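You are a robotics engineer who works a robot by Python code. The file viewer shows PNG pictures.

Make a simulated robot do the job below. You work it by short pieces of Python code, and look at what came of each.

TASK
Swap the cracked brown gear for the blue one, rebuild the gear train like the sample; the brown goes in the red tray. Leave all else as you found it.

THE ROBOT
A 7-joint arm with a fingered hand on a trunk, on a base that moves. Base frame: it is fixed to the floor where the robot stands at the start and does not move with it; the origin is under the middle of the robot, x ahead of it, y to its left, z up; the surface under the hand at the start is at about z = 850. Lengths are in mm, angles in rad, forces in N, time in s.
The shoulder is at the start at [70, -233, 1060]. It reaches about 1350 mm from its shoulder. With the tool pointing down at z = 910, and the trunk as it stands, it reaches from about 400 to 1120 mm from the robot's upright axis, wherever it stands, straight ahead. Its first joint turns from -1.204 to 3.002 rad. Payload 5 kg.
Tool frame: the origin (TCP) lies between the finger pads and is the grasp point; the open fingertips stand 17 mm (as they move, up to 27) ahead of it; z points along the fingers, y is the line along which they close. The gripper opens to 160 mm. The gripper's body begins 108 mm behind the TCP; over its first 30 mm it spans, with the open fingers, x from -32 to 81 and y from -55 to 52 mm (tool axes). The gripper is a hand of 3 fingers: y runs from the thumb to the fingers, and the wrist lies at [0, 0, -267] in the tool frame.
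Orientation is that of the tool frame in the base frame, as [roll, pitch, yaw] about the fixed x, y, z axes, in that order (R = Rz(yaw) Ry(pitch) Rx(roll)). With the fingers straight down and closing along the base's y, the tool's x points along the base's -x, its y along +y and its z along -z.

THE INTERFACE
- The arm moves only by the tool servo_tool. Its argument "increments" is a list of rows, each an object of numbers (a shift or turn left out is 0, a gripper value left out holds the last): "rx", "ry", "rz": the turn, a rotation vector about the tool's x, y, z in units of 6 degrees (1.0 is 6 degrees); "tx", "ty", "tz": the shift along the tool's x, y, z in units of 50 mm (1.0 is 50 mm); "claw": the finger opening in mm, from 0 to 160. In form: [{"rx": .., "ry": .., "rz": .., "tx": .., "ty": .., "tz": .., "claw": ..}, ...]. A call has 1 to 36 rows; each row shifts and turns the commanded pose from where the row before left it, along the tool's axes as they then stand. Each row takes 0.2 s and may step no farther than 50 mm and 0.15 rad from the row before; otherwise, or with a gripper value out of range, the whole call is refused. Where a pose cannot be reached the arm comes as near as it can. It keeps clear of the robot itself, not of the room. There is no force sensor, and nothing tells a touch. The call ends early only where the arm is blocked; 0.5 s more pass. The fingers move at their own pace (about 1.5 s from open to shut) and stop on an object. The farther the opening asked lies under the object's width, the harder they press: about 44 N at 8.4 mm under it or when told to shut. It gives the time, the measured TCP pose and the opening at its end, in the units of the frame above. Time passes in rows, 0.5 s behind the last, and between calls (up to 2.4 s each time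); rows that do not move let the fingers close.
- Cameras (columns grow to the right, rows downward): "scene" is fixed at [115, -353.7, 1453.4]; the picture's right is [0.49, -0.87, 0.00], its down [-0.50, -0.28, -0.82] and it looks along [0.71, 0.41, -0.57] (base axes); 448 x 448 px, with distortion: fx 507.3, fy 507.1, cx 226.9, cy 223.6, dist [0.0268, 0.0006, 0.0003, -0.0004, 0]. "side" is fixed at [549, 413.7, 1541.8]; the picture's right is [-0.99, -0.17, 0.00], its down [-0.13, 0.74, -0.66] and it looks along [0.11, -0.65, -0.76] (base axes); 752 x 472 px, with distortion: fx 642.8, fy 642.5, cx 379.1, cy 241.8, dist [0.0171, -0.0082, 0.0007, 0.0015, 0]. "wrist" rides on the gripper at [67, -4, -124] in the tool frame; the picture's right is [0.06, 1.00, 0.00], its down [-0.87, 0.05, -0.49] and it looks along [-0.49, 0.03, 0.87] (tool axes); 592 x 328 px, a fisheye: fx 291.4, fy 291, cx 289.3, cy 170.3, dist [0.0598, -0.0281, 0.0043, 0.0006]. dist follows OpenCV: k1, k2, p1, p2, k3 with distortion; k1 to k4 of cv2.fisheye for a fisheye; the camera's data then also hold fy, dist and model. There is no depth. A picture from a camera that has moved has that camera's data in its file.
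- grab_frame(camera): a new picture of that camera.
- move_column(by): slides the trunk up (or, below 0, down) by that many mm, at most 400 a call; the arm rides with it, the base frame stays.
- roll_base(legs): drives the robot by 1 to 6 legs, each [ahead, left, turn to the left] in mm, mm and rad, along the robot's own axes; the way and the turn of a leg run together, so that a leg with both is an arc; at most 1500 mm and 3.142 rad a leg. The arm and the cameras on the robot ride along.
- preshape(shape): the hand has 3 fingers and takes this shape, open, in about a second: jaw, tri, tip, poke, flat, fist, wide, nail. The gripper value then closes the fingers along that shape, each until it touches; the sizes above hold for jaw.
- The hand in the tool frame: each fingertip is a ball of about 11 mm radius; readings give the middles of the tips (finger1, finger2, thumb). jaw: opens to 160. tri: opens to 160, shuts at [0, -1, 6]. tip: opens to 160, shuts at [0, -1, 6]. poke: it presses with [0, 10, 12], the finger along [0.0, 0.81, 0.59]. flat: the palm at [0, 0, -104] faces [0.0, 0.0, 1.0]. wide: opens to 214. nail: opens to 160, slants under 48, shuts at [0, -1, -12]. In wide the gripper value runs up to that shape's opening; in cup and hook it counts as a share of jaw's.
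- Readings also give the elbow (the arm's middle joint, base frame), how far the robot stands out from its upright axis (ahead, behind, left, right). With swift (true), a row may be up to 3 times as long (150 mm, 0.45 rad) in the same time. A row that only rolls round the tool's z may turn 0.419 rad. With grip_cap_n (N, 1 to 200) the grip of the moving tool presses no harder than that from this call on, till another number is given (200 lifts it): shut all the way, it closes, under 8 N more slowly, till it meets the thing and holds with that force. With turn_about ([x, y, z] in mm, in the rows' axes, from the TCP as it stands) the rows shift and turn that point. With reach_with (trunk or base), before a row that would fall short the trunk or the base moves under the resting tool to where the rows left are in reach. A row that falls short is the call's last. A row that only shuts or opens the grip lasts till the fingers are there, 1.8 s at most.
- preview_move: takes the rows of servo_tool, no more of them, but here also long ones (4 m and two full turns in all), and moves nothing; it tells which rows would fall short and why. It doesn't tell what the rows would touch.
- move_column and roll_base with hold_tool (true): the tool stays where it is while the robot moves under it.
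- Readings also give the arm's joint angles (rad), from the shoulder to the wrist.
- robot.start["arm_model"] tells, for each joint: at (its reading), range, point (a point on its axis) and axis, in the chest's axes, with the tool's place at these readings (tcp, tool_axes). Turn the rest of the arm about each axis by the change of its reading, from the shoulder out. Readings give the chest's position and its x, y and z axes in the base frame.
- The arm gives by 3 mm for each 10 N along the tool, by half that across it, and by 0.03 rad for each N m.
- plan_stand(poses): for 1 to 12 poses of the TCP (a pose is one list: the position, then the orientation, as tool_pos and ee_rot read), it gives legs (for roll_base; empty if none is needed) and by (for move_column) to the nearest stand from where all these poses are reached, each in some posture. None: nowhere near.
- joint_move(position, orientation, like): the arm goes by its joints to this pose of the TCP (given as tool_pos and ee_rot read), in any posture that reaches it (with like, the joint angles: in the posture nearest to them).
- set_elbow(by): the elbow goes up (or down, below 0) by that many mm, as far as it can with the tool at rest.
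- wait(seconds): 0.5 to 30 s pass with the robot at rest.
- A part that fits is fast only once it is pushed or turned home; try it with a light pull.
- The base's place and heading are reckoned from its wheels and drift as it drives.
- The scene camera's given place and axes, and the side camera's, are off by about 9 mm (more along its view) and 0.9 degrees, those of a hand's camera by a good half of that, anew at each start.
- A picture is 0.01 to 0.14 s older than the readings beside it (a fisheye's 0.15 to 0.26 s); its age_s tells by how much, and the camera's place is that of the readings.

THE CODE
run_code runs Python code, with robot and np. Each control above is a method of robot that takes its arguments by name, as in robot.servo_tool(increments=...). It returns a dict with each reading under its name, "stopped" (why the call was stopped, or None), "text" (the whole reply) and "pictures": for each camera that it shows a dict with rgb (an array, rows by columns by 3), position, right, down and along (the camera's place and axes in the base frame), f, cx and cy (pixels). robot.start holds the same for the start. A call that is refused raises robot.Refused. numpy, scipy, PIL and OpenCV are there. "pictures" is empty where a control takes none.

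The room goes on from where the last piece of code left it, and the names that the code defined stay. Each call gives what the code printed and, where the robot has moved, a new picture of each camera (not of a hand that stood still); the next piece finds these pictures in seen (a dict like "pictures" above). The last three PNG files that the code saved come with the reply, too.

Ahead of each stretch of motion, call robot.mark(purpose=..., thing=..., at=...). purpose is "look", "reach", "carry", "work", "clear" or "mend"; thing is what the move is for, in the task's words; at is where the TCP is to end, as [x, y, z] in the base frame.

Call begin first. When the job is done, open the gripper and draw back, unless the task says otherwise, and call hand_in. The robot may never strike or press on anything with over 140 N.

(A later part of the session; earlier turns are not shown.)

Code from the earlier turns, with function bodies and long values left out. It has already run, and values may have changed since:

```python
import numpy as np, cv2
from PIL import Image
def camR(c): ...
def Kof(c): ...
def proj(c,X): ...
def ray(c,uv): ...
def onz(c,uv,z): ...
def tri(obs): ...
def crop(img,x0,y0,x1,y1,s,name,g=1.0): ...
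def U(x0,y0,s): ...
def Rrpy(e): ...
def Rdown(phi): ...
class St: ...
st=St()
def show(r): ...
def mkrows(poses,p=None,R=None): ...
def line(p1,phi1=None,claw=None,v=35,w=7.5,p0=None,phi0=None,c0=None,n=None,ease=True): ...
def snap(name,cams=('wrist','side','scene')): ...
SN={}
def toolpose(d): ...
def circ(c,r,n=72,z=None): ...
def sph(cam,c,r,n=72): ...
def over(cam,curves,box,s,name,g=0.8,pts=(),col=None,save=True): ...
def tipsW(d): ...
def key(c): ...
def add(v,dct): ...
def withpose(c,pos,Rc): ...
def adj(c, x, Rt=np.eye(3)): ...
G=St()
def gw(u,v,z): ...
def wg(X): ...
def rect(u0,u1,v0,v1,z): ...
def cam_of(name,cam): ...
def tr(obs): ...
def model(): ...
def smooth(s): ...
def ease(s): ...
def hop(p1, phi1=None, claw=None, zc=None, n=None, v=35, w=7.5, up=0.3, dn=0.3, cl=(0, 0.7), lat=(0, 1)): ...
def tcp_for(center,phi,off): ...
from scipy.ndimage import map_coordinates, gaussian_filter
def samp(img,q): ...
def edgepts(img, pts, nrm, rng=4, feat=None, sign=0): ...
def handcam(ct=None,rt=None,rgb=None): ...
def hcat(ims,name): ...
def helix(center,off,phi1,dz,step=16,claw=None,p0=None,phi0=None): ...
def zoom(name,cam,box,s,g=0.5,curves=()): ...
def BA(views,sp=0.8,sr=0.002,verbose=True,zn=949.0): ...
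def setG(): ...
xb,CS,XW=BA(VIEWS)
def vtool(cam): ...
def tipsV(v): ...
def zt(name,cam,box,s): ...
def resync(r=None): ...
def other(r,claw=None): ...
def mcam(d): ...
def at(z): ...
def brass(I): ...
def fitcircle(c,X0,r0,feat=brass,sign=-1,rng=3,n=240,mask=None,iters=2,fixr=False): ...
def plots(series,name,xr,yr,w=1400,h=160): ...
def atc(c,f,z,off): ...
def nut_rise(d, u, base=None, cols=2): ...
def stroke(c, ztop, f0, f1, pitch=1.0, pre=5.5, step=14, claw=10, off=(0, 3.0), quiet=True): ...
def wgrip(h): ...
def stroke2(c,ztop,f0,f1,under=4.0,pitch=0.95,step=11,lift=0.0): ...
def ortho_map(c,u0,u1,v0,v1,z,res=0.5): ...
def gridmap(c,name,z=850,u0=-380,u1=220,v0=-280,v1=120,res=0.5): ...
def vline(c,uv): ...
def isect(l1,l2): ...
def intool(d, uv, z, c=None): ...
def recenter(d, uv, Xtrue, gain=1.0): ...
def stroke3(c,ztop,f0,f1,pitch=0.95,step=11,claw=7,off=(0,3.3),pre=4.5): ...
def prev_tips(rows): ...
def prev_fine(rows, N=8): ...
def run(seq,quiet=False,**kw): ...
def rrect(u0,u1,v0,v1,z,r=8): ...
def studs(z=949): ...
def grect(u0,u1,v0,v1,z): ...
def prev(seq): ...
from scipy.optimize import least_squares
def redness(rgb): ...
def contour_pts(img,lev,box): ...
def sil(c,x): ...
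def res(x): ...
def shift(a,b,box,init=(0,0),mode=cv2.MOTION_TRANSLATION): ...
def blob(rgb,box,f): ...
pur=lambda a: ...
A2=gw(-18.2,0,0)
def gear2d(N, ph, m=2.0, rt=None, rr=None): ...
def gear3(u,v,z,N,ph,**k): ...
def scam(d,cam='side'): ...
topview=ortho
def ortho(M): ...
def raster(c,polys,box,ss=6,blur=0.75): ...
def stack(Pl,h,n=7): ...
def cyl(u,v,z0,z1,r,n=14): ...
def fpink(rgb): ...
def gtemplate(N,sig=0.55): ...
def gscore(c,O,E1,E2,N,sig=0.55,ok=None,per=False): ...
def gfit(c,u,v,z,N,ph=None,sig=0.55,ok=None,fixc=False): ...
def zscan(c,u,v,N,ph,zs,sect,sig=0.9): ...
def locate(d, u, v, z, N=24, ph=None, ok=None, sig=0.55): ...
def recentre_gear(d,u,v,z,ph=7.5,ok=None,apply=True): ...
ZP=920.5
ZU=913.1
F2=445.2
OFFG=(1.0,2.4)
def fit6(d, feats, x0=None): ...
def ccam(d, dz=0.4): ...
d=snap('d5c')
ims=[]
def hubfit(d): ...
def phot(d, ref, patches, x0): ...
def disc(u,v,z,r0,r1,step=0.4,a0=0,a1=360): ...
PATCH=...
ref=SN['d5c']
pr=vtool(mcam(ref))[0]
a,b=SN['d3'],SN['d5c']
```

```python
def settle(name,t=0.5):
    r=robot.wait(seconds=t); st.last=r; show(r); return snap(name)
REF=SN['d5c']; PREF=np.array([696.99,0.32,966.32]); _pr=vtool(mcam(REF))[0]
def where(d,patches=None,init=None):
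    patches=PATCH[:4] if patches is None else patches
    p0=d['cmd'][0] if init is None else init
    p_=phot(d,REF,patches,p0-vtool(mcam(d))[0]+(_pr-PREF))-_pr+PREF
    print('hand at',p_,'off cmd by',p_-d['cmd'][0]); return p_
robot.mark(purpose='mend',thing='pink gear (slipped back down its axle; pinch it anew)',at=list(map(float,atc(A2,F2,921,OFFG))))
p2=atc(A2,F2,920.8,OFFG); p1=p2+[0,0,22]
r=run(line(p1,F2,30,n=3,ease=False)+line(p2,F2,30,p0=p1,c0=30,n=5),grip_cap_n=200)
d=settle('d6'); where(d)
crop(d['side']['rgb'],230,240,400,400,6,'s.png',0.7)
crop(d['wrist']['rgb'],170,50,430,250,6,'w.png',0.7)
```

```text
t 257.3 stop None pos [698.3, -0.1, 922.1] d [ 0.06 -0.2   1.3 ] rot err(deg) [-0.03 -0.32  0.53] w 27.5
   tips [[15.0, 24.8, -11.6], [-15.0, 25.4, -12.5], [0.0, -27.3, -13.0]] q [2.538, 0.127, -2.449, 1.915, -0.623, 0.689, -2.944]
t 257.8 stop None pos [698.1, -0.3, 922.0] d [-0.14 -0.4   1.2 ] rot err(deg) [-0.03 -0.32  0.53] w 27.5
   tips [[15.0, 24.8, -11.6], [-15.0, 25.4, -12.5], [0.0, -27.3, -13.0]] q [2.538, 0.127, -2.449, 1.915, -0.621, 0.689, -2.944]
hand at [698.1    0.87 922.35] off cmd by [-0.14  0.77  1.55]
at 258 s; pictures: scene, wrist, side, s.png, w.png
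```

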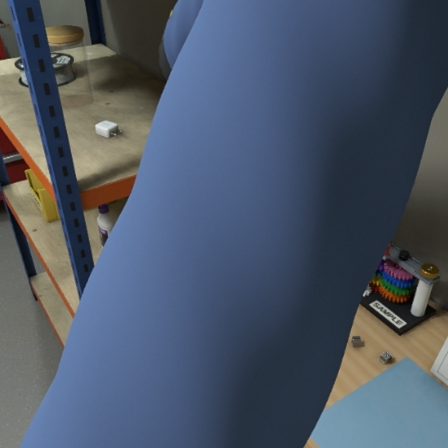

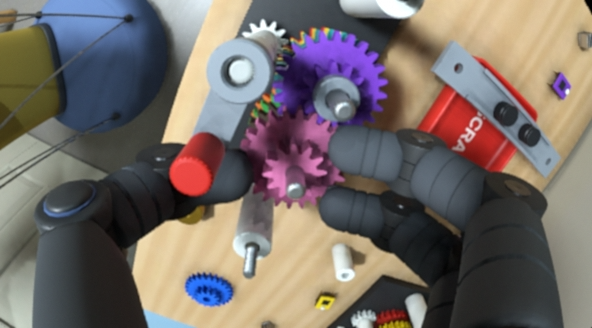

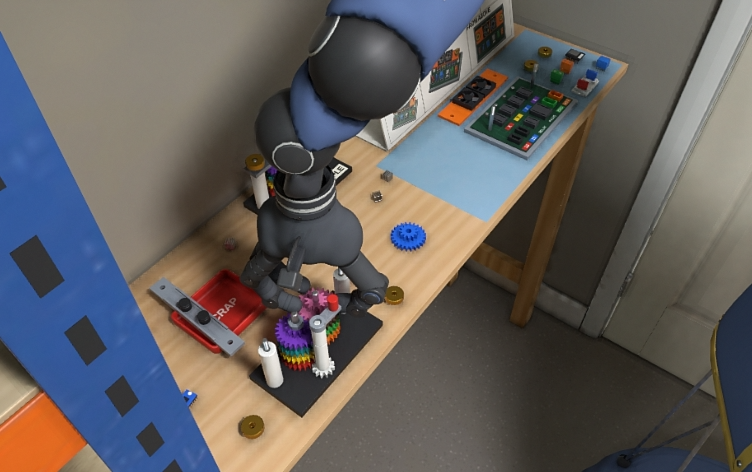

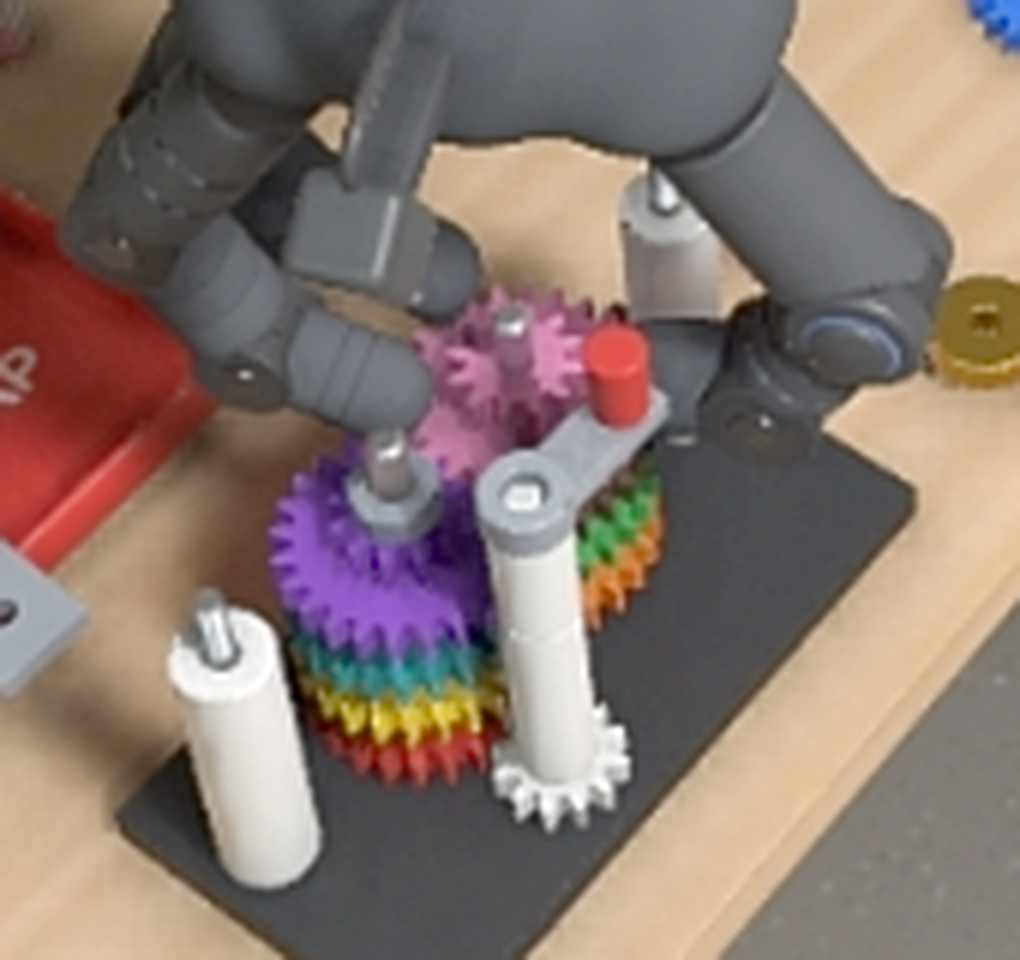

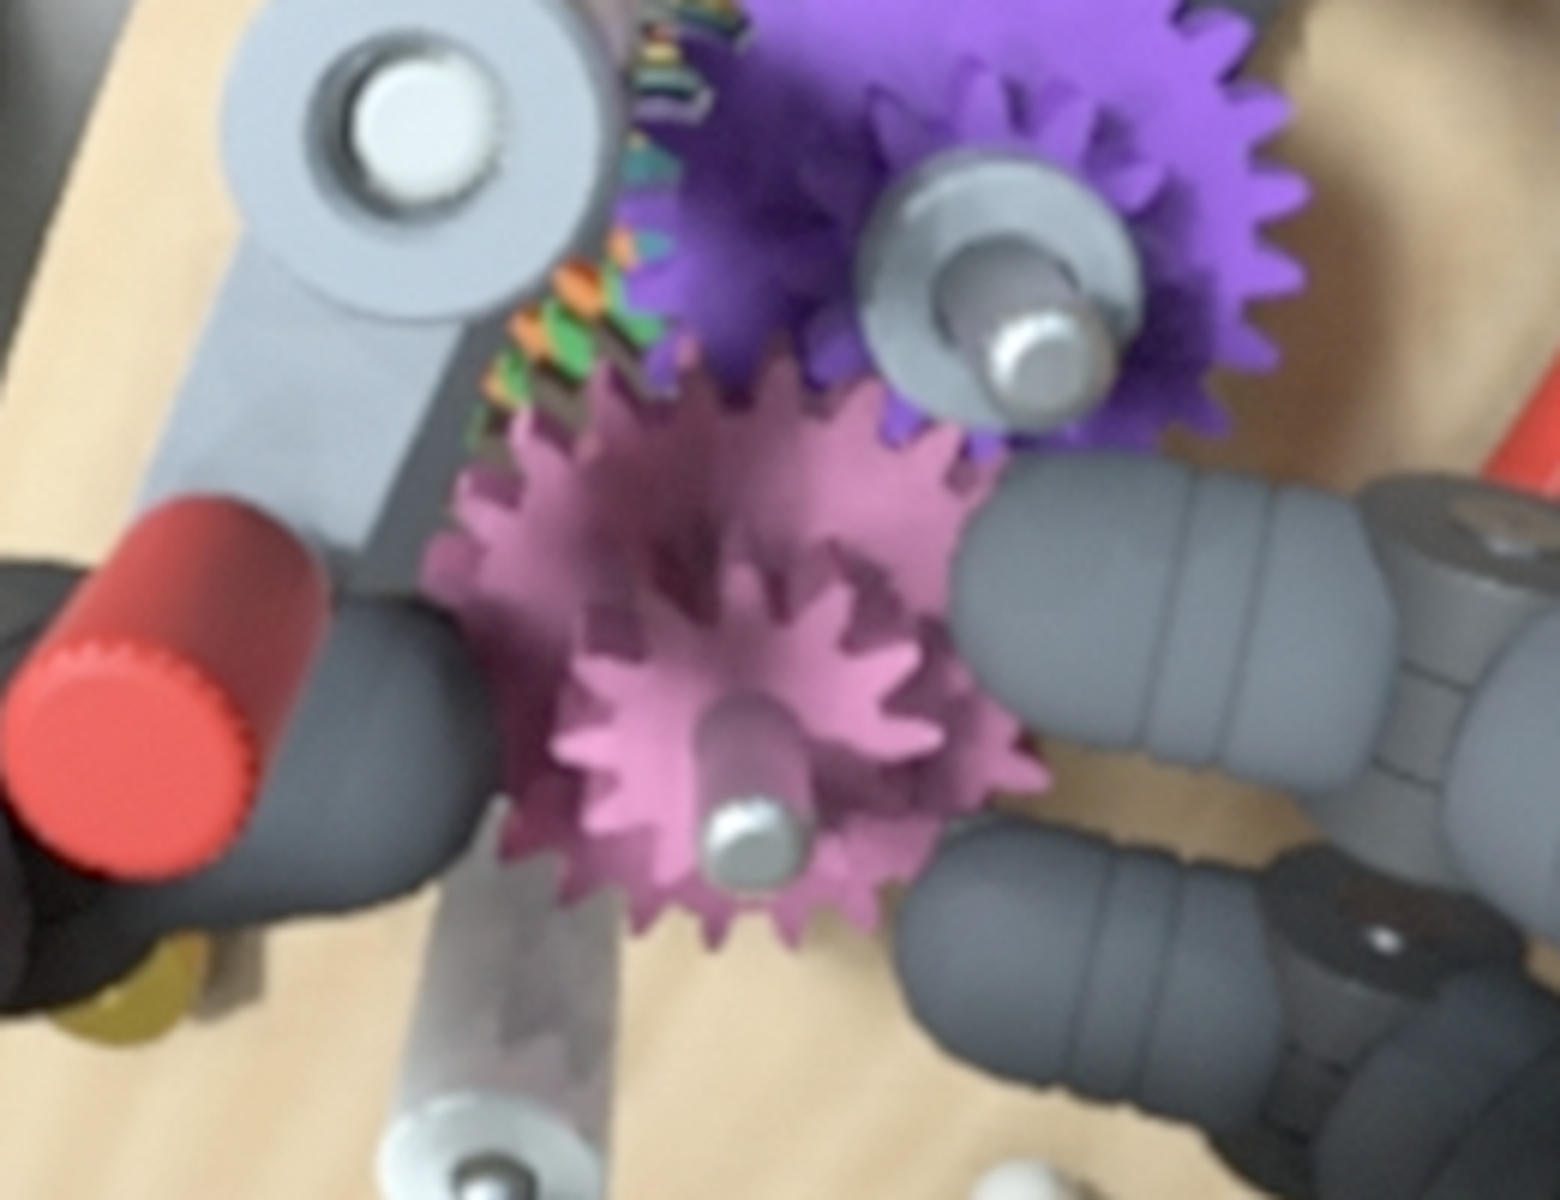

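```python
p2=st.p+[0,0,-2.2]
r=run([(p2,F2,30)])
d=settle('d7'); where(d)
hcat([zoom(n,'wrist',(220,100,370,240),6,0.6) for n in ('d6','d7')],'w.png')
```

```text
t 258.4 stop None pos [697.3, 0.9, 920.6] d [-0.94  0.8   2.  ] rot err(deg) [ 0.14 -0.45  0.42] w 31.2
   tips [[15.0, 24.8, -11.6], [-14.0, 25.6, -11.9], [0.6, -26.0, -13.8]] q [2.536, 0.127, -2.449, 1.916, -0.621, 0.686, -2.943]
t 259.0 stop None pos [697.2, 0.9, 921.0] d [-1.04  0.8   2.4 ] rot err(deg) [ 0.14 -0.45  0.42] w 30.6
   tips [[15.1, 25.5, -12.5], [-14.0, 25.6, -11.9], [0.8, -27.5, -13.1]] q [2.536, 0.129, -2.449, 1.915, -0.621, 0.686, -2.943]
hand at [697.96   1.14 921.73] off cmd by [-0.28  1.04  3.13]
at 259 s; pictures: scene, wrist, side, w.png
```

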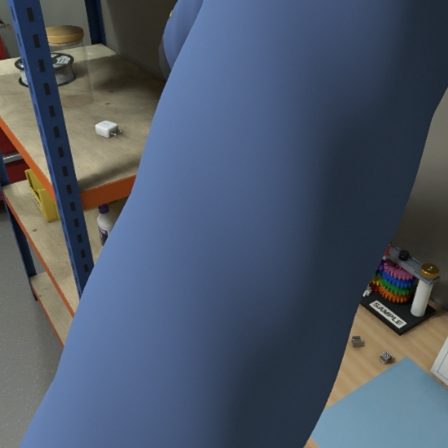

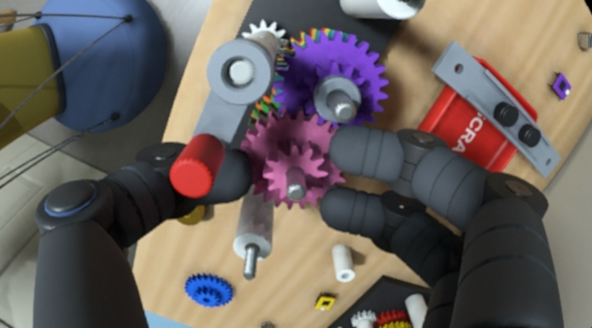

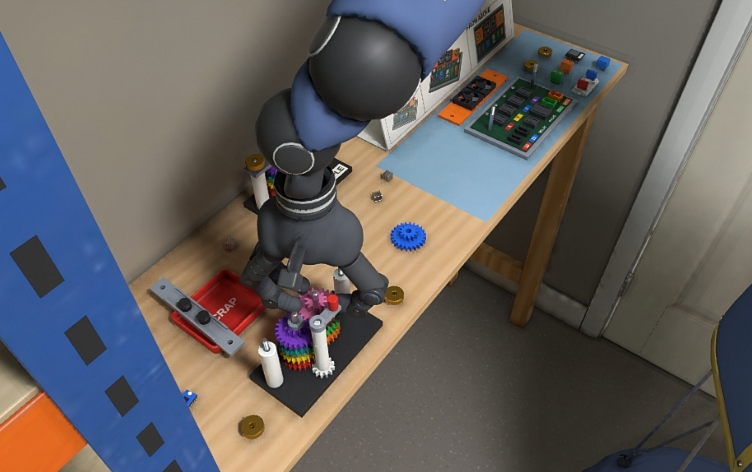

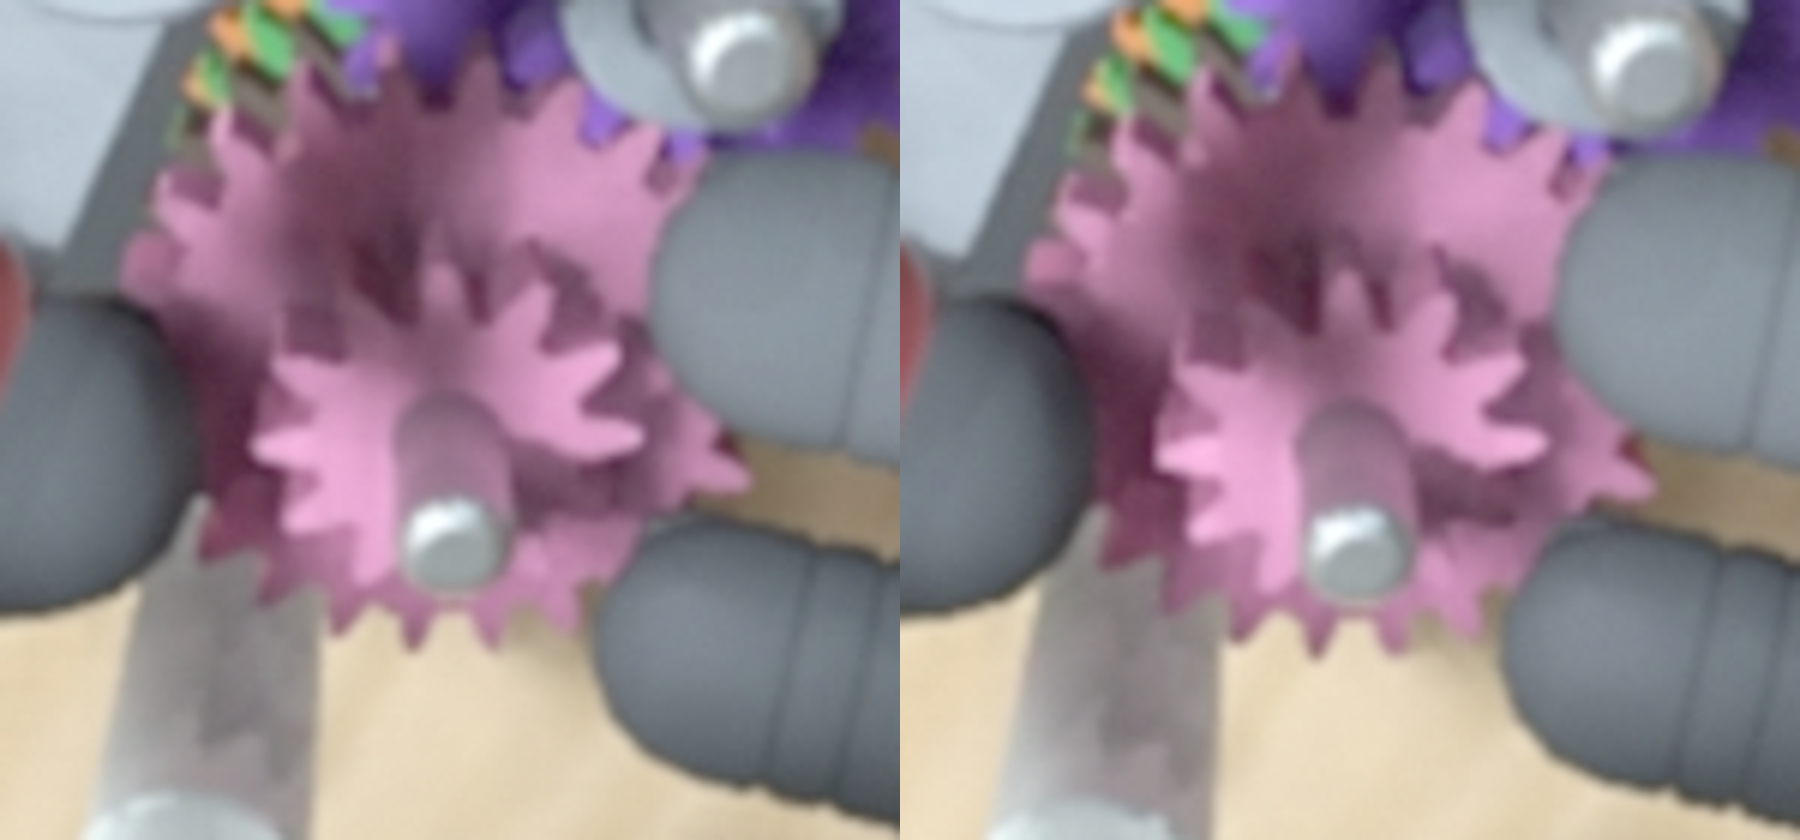

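```python
pg=st.p+[0,-0.6,1.0]
r=run([(pg,F2,30),(pg,F2,12)],grip_cap_n=14)
d=settle('d8'); where(d)
crop(d['side']['rgb'],230,240,400,400,6,'s.png',0.7)
hcat([zoom(n,'wrist',(220,100,370,240),6,0.6) for n in ('d3','d8')],'w.png')
```

```text
t 260.1 stop None pos [697.7, -1.2, 920.3] d [-0.54 -0.7   0.7 ] rot err(deg) [ 0.14 -0.45  0.42] w 22.9
   tips [[15.0, 23.3, -11.9], [-14.9, 19.8, -11.8], [0.3, -21.3, -14.4]] q [2.536, 0.129, -2.45, 1.916, -0.621, 0.686, -2.943]
t 260.7 stop None pos [696.5, -1.6, 919.5] d [-1.74 -1.1  -0.1 ] rot err(deg) [-0.08 -0.31  0.48] w 19.6
   tips [[15.1, 21.0, -12.2], [-14.5, 15.9, -12.4], [-0.3, -19.5, -14.8]] q [2.536, 0.129, -2.45, 1.916, -0.621, 0.686, -2.943]
hand at [697.94   0.47 921.09] off cmd by [-0.3   0.97  1.49]
at 261 s; pictures: scene, wrist, side, s.png, w.png
```

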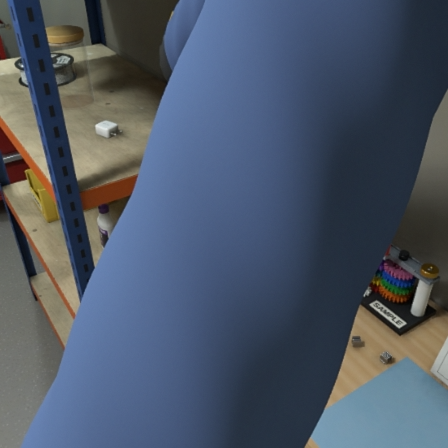

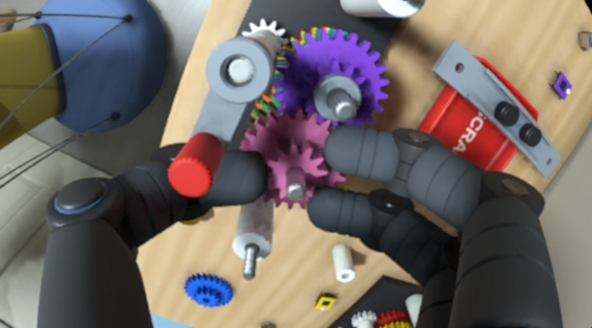

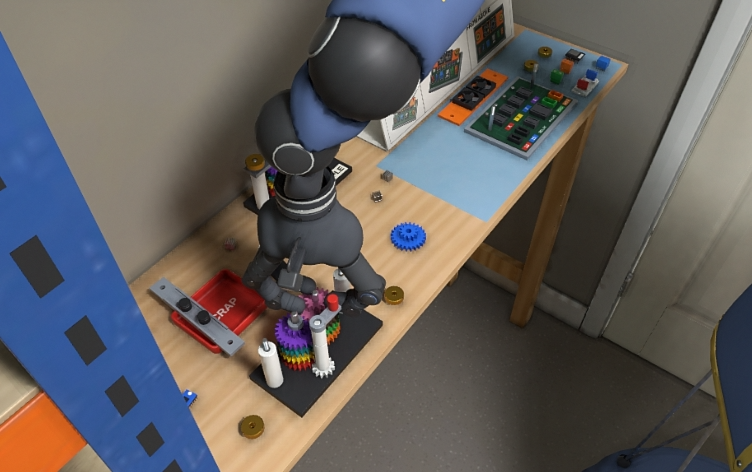

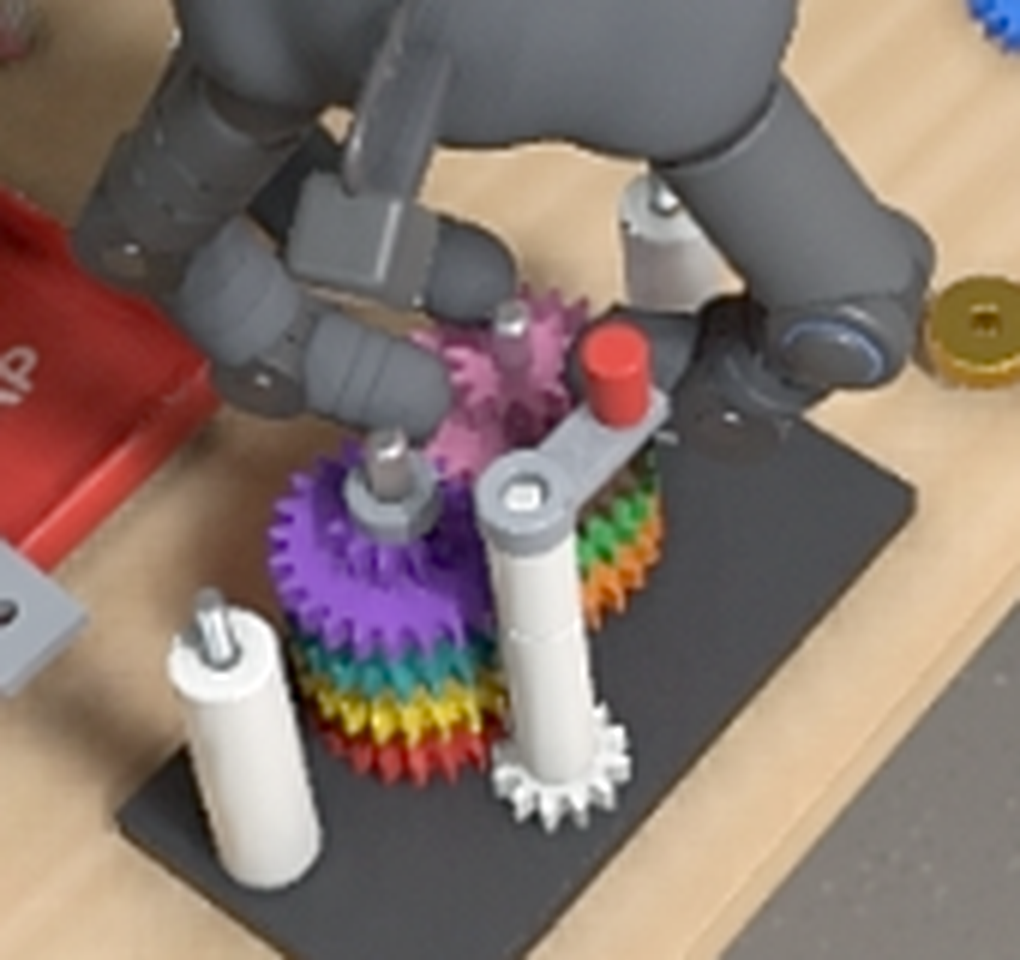

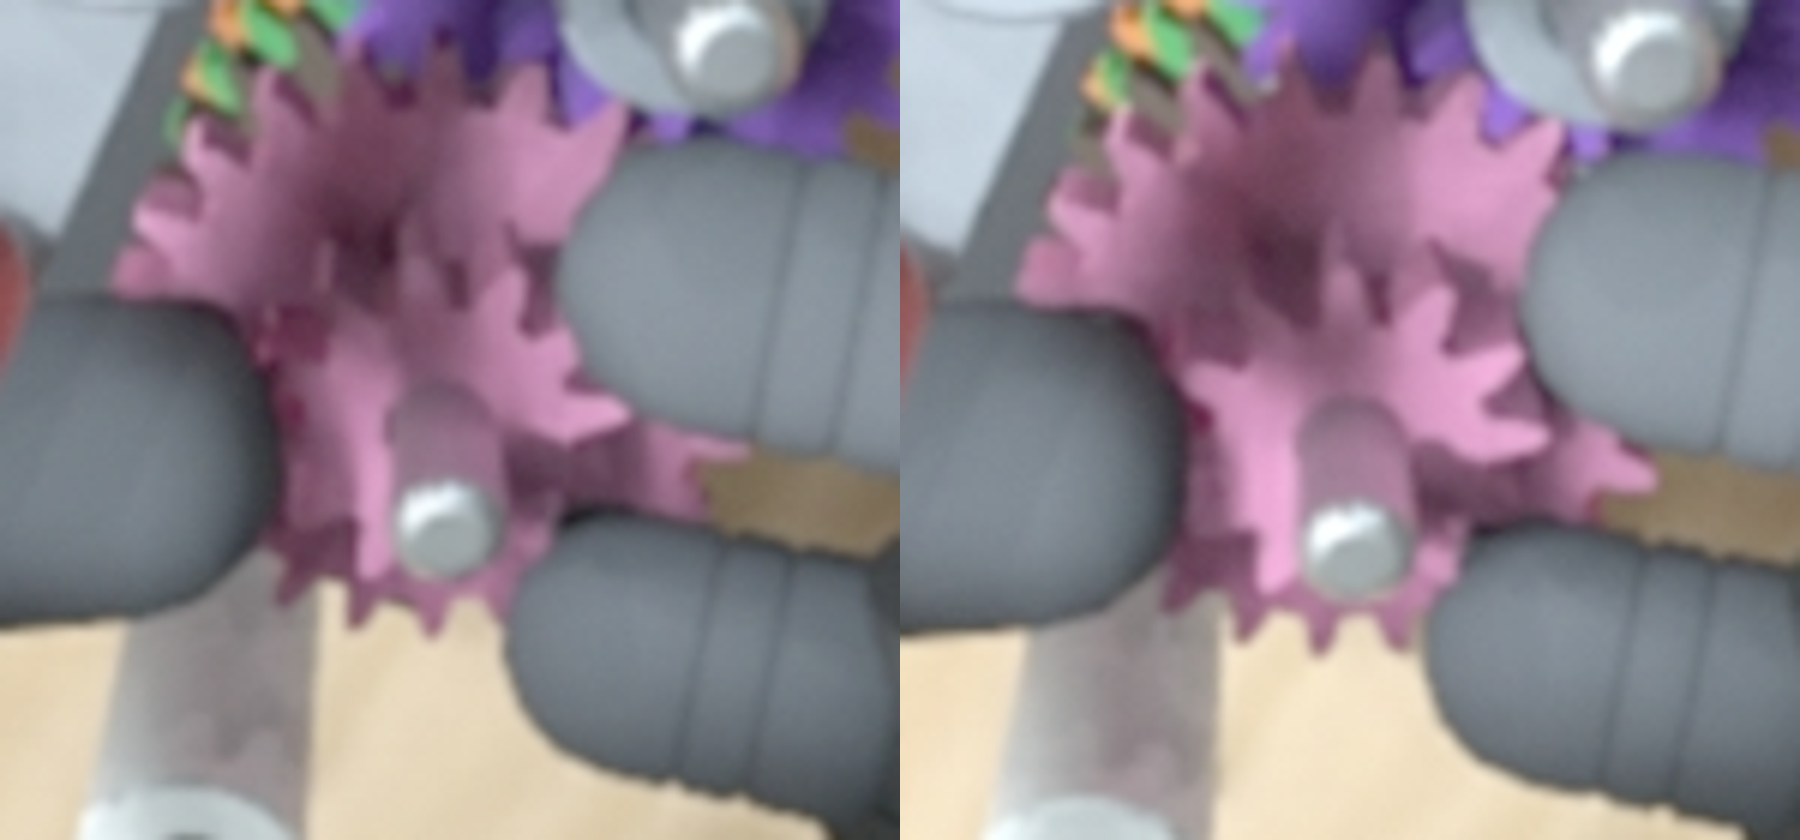

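```python
d=settle('d9',0.8); p_=where(d)
hc=handcam(rgb=d['wrist']['rgb']); tips=np.array(d['r']['fingertips']); R=vtool(mcam(d))[1]
T=lambda X:(np.atleast_2d(X)-p_)@R
print('spacer in tool',T(gw(18.2,0,929)),'gear',T(gw(-18.2,0,928.7)))
over(hc,[sph(hc,tips[0],11),sph(hc,tips[1],11),sph(hc,tips[2],12),T(circ(gw(18.2,0,929),9.3))],(200,70,400,240),7,'w.png',0.6)
crop(d['side']['rgb'],260,270,360,345,12,'s.png',0.6)
```

```text
t 261.5 stop None pos [696.9, -1.2, 919.9] d [-1.34 -0.7   0.3 ] rot err(deg) [-0.08 -0.31  0.48] w 12.7
   tips [[15.4, 16.3, -12.9], [-15.0, 12.8, -12.6], [-0.5, -17.8, -14.6]] q [2.536, 0.129, -2.45, 1.915, -0.623, 0.689, -2.944]
hand at [696.93   0.29 921.54] off cmd by [-1.31  0.8   1.94]
spacer in tool [[34.58 17.56 -7.38]] gear [[ 0.91  3.73 -7.13]]
at 262 s; pictures: scene, wrist, side, w.png, s.png
```

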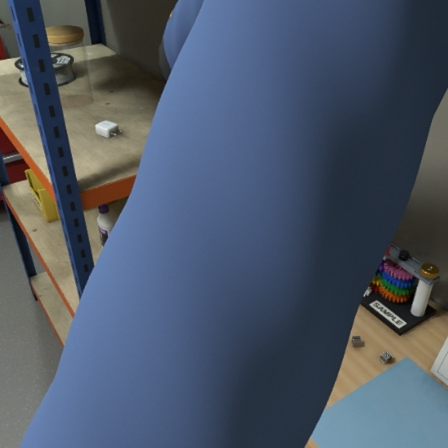

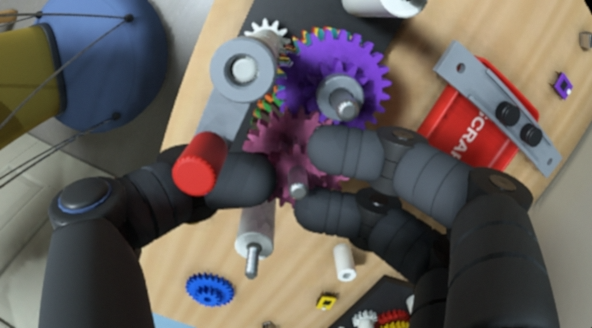

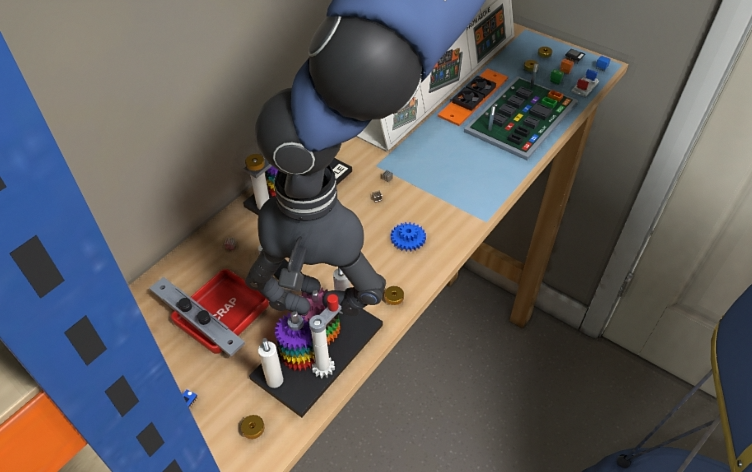

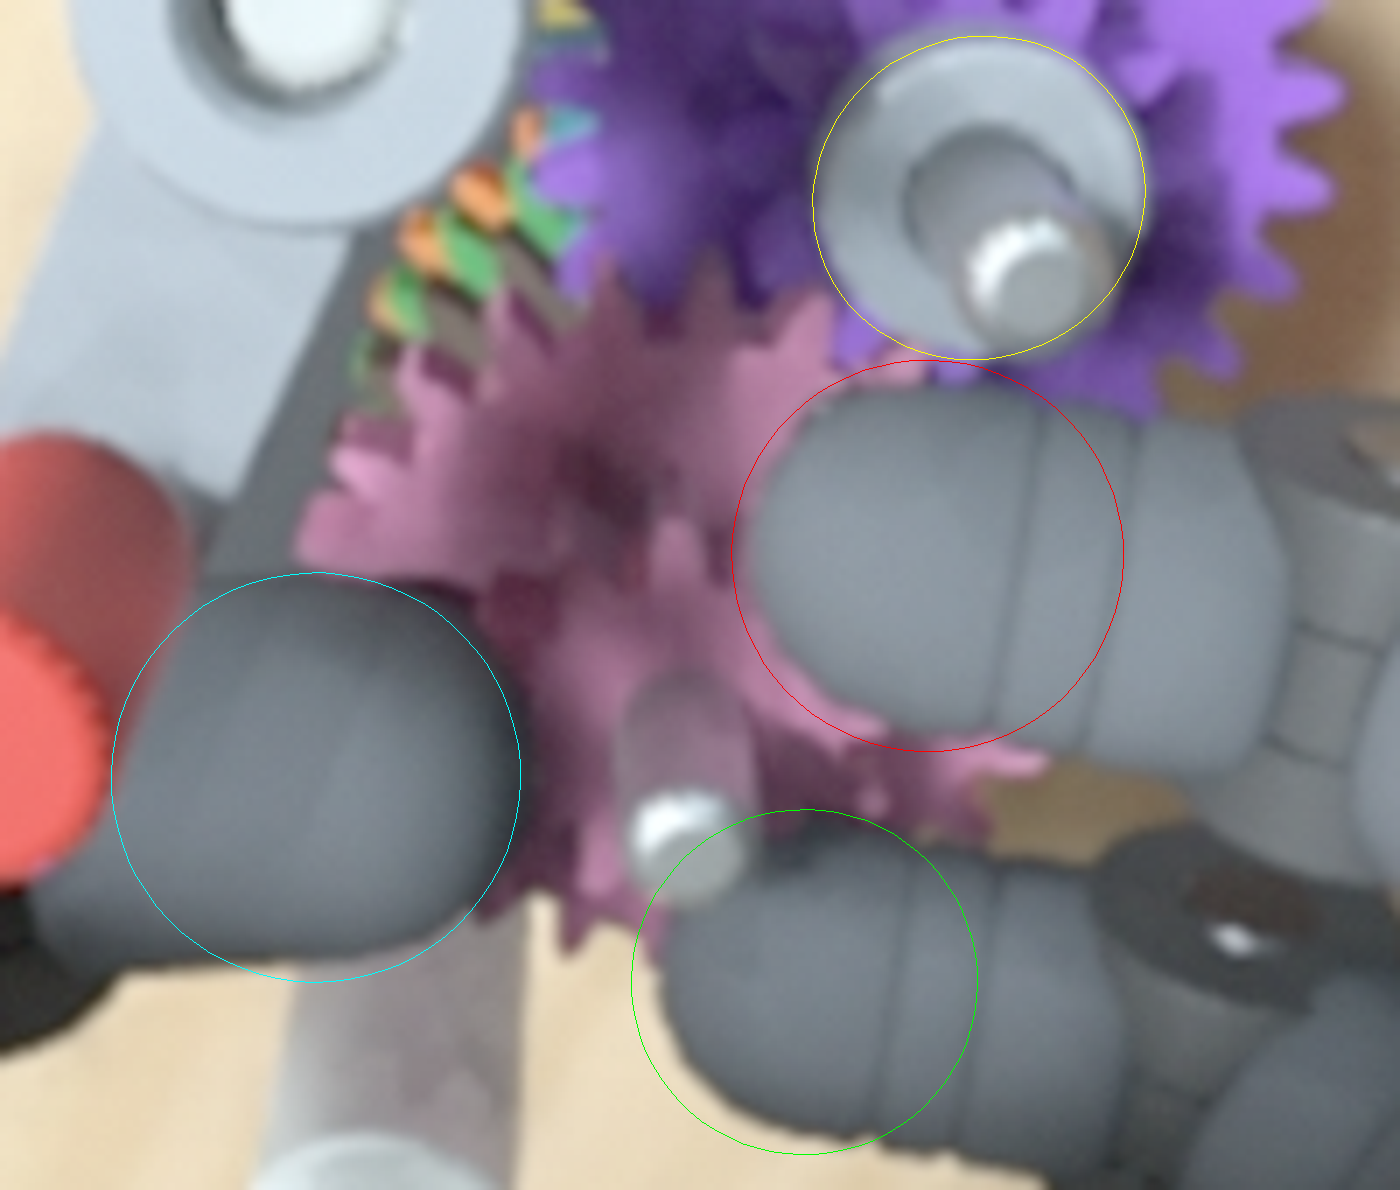

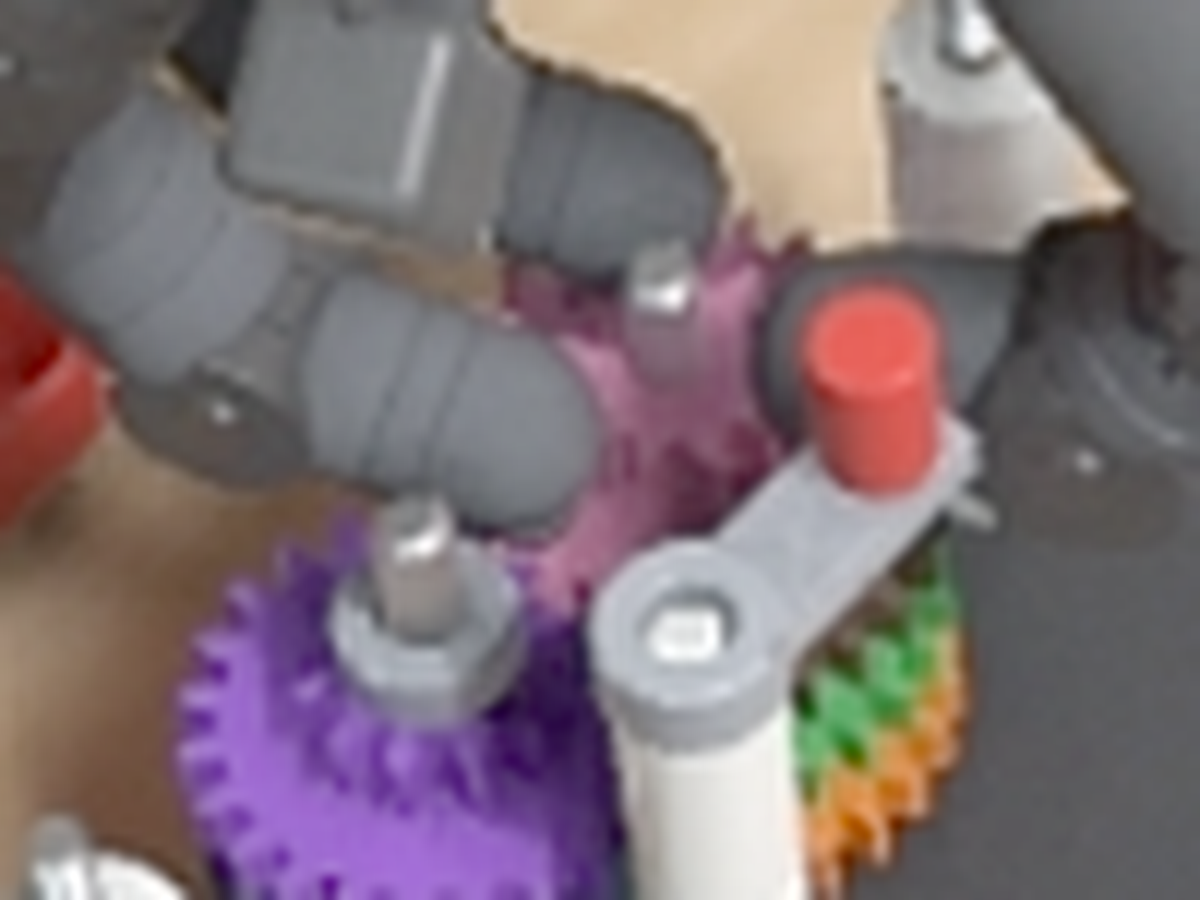

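```python
FJ2=435.2; OFFJ2=(6.0,0.8)
robot.mark(purpose='mend',thing='pink gear (pinion pinch too weak; take it by the rim)',at=list(map(float,atc(A2,FJ2,922,OFFJ2))))
pg=st.p.copy()
p1=atc(A2,FJ2,982,OFFJ2)
r=run([(pg+[0,0,1.5],F2,28)]+line(pg+[0.8,0,40],F2,30,p0=pg+[0,0,1.5],c0=28,n=4)+line(p1,FJ2,45,p0=pg+[0.8,0,40],phi0=F2,c0=30,n=3),grip_cap_n=200)
r=other(robot.preshape(shape='jaw'),160)
r=run([(p1,FJ2,58)])
d=settle('e0'); where(d)
crop(d['side']['rgb'],230,220,400,380,6,'s.png',0.7)
crop(d['wrist']['rgb'],150,20,450,250,5,'w.png',0.7)
```

```text
t 263.7 stop None pos [697.0, -5.9, 981.9] d [-1.34 -1.2  -0.1 ] rot err(deg) [-0.01 -0.27  0.02] w 46.6
   tips [[14.5, 32.8, -10.7], [-15.6, 33.0, -11.9], [0.0, -34.1, -13.5]] q [2.585, 0.166, -2.4, 1.878, -0.716, 0.78, -2.822]
t 264.6 stop None pos [697.0, -5.7, 981.7] d [-1.34 -1.   -0.3 ] rot err(deg) [-0.04 -0.14  0.13] w 158.6
   tips [[15.6, 88.8, 6.4], [-14.8, 90.7, 7.6], [0.1, -90.6, 5.1]] q [2.585, 0.164, -2.4, 1.878, -0.716, 0.78, -2.824]
t 267.2 stop None pos [697.0, -5.7, 981.7] d [-1.34 -1.   -0.3 ] rot err(deg) [-0.04 -0.14  0.13] w 57.2
   tips [[15.1, 39.1, 7.4], [-15.1, 38.9, 6.0], [0.6, -40.8, 5.0]] q [2.585, 0.164, -2.4, 1.878, -0.716, 0.78, -2.824]
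t 267.7 stop None pos [697.0, -5.7, 981.7] d [-1.34 -1.   -0.3 ] rot err(deg) [-0.04 -0.14  0.13] w 57.3
   tips [[15.1, 39.1, 7.4], [-14.5, 39.9, 6.3], [0.6, -40.8, 5.0]] q [2.585, 0.164, -2.4, 1.878, -0.716, 0.78, -2.824]
hand at [698.21  -4.57 983.62] off cmd by [-0.14  0.14  1.62]
at 268 s; pictures: scene, wrist, side, s.png, w.png
```

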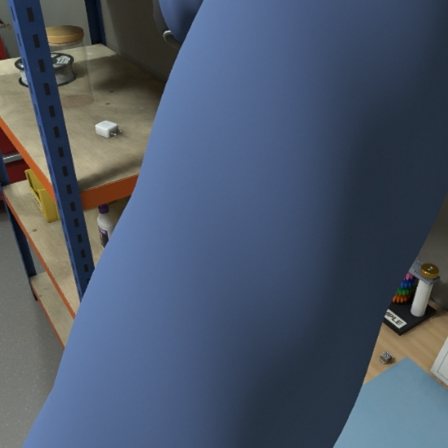

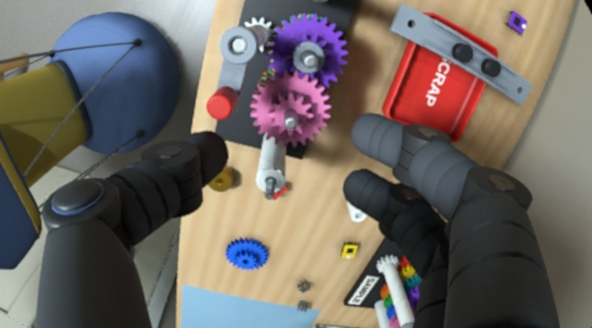

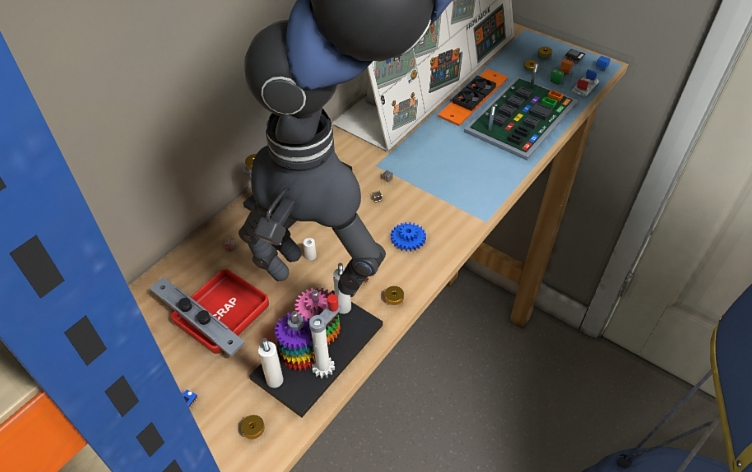

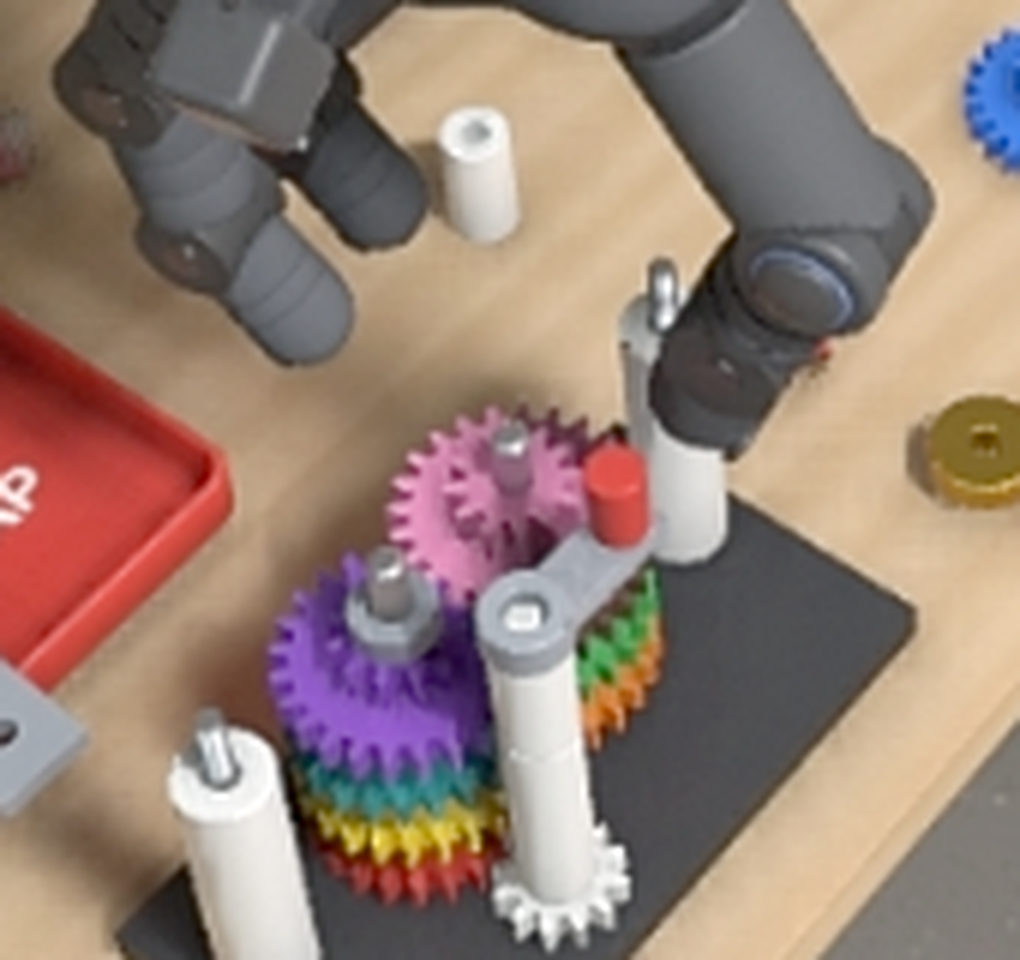

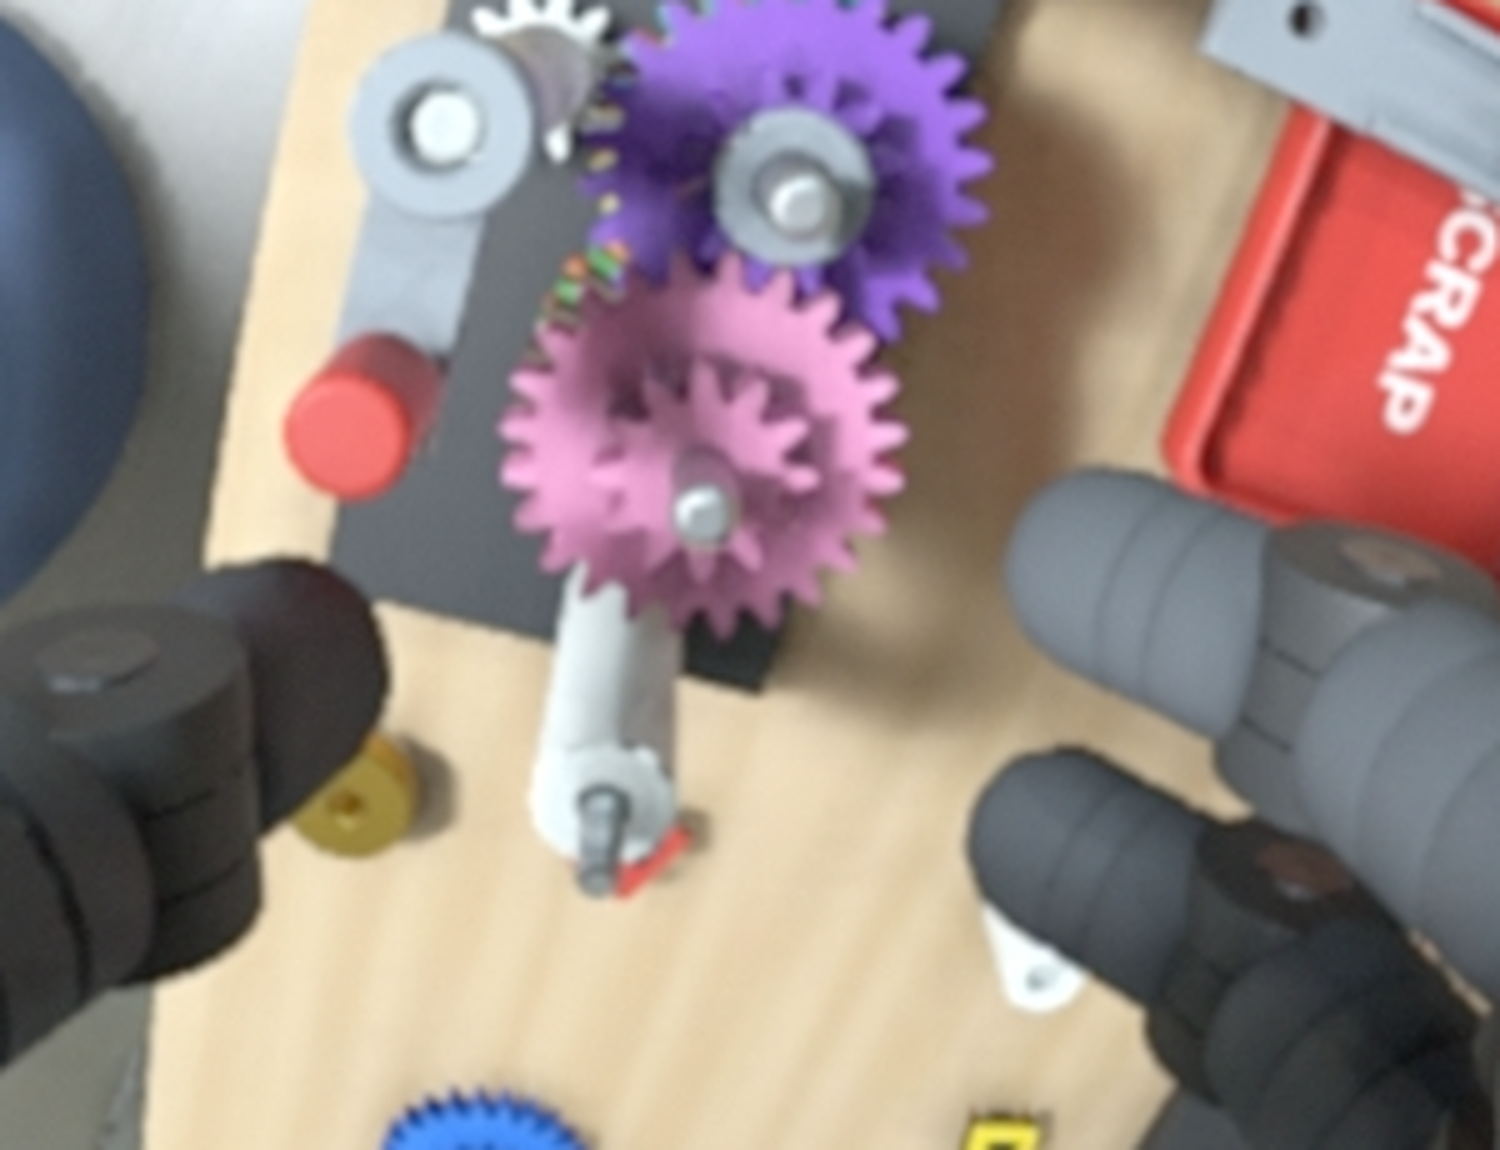

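```python
d=SN['e0']; c=mcam(d); p,R=vtool(c)
Uw=U(150,20,5); Us=U(230,220,6)
for nm,a,b in (('thumb DIP cap',(97,660),(722,378)),('finger DIP cap',(1392,562),(188,252)),('thumb MCP cap',None,(800,278))):
    if a is None: X,e=tri([(c,(63,201)),(scam(d),Us(*b))])
    else: X,e=tri([(c,Uw(*a)),(scam(d),Us(*b))])
    print(nm,R.T@(X-p),e)
T=lambda X:(np.atleast_2d(X)-atc(A2,FJ2,923.5,OFFJ2))@Rdown(FJ2)
# crank arm corners by triangulation
print(wg(onz(c,Uw(447,367),956)),wg(onz(scam(SN['d2']),U(230,240,6)(668,400),956)))
print('arm corners',T([gw(-15,30,956),gw(-15,43,956)]),'knob',T(gw(-8.7,36.5,974)),'axle1',T(gw(18.2,0,913)))
hcat([topview(c,0,30,25,956,0.06,curves=[rect(-15,18.4,30.3,42.7,956),circ(gw(-8.7,36.5,974),6)]),topview(scam(SN['d2']),0,30,25,956,0.06,curves=[rect(-15,18.4,30.3,42.7,956),circ(gw(-8.7,36.5,974),6)])],'w.png')
```

```text
thumb DIP cap [ 11.3  -49.18 -13.67] [array([ 0.4, -1.7]), array([ 0.3, -0.6])]
finger DIP cap [ 26.77  53.78 -13.91] [array([-1.4, -0.5]), array([-0.4, -0.4])]
thumb MCP cap [ 16.35 -67.87 -58.45] [array([ 0.1, -2.7]), array([ 0.2, -0.8])]
[ -6.04  31.12 956.  ] [-14.46  43.07 956.  ]
arm corners [[ 15.36 -27.88 -32.5 ]
 [ 18.06 -40.6  -32.5 ]] knob [[ 22.88 -32.93 -50.5 ]] axle1 [[41.61  8.36 10.5 ]]
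at 268 s; pictures: w.png
```

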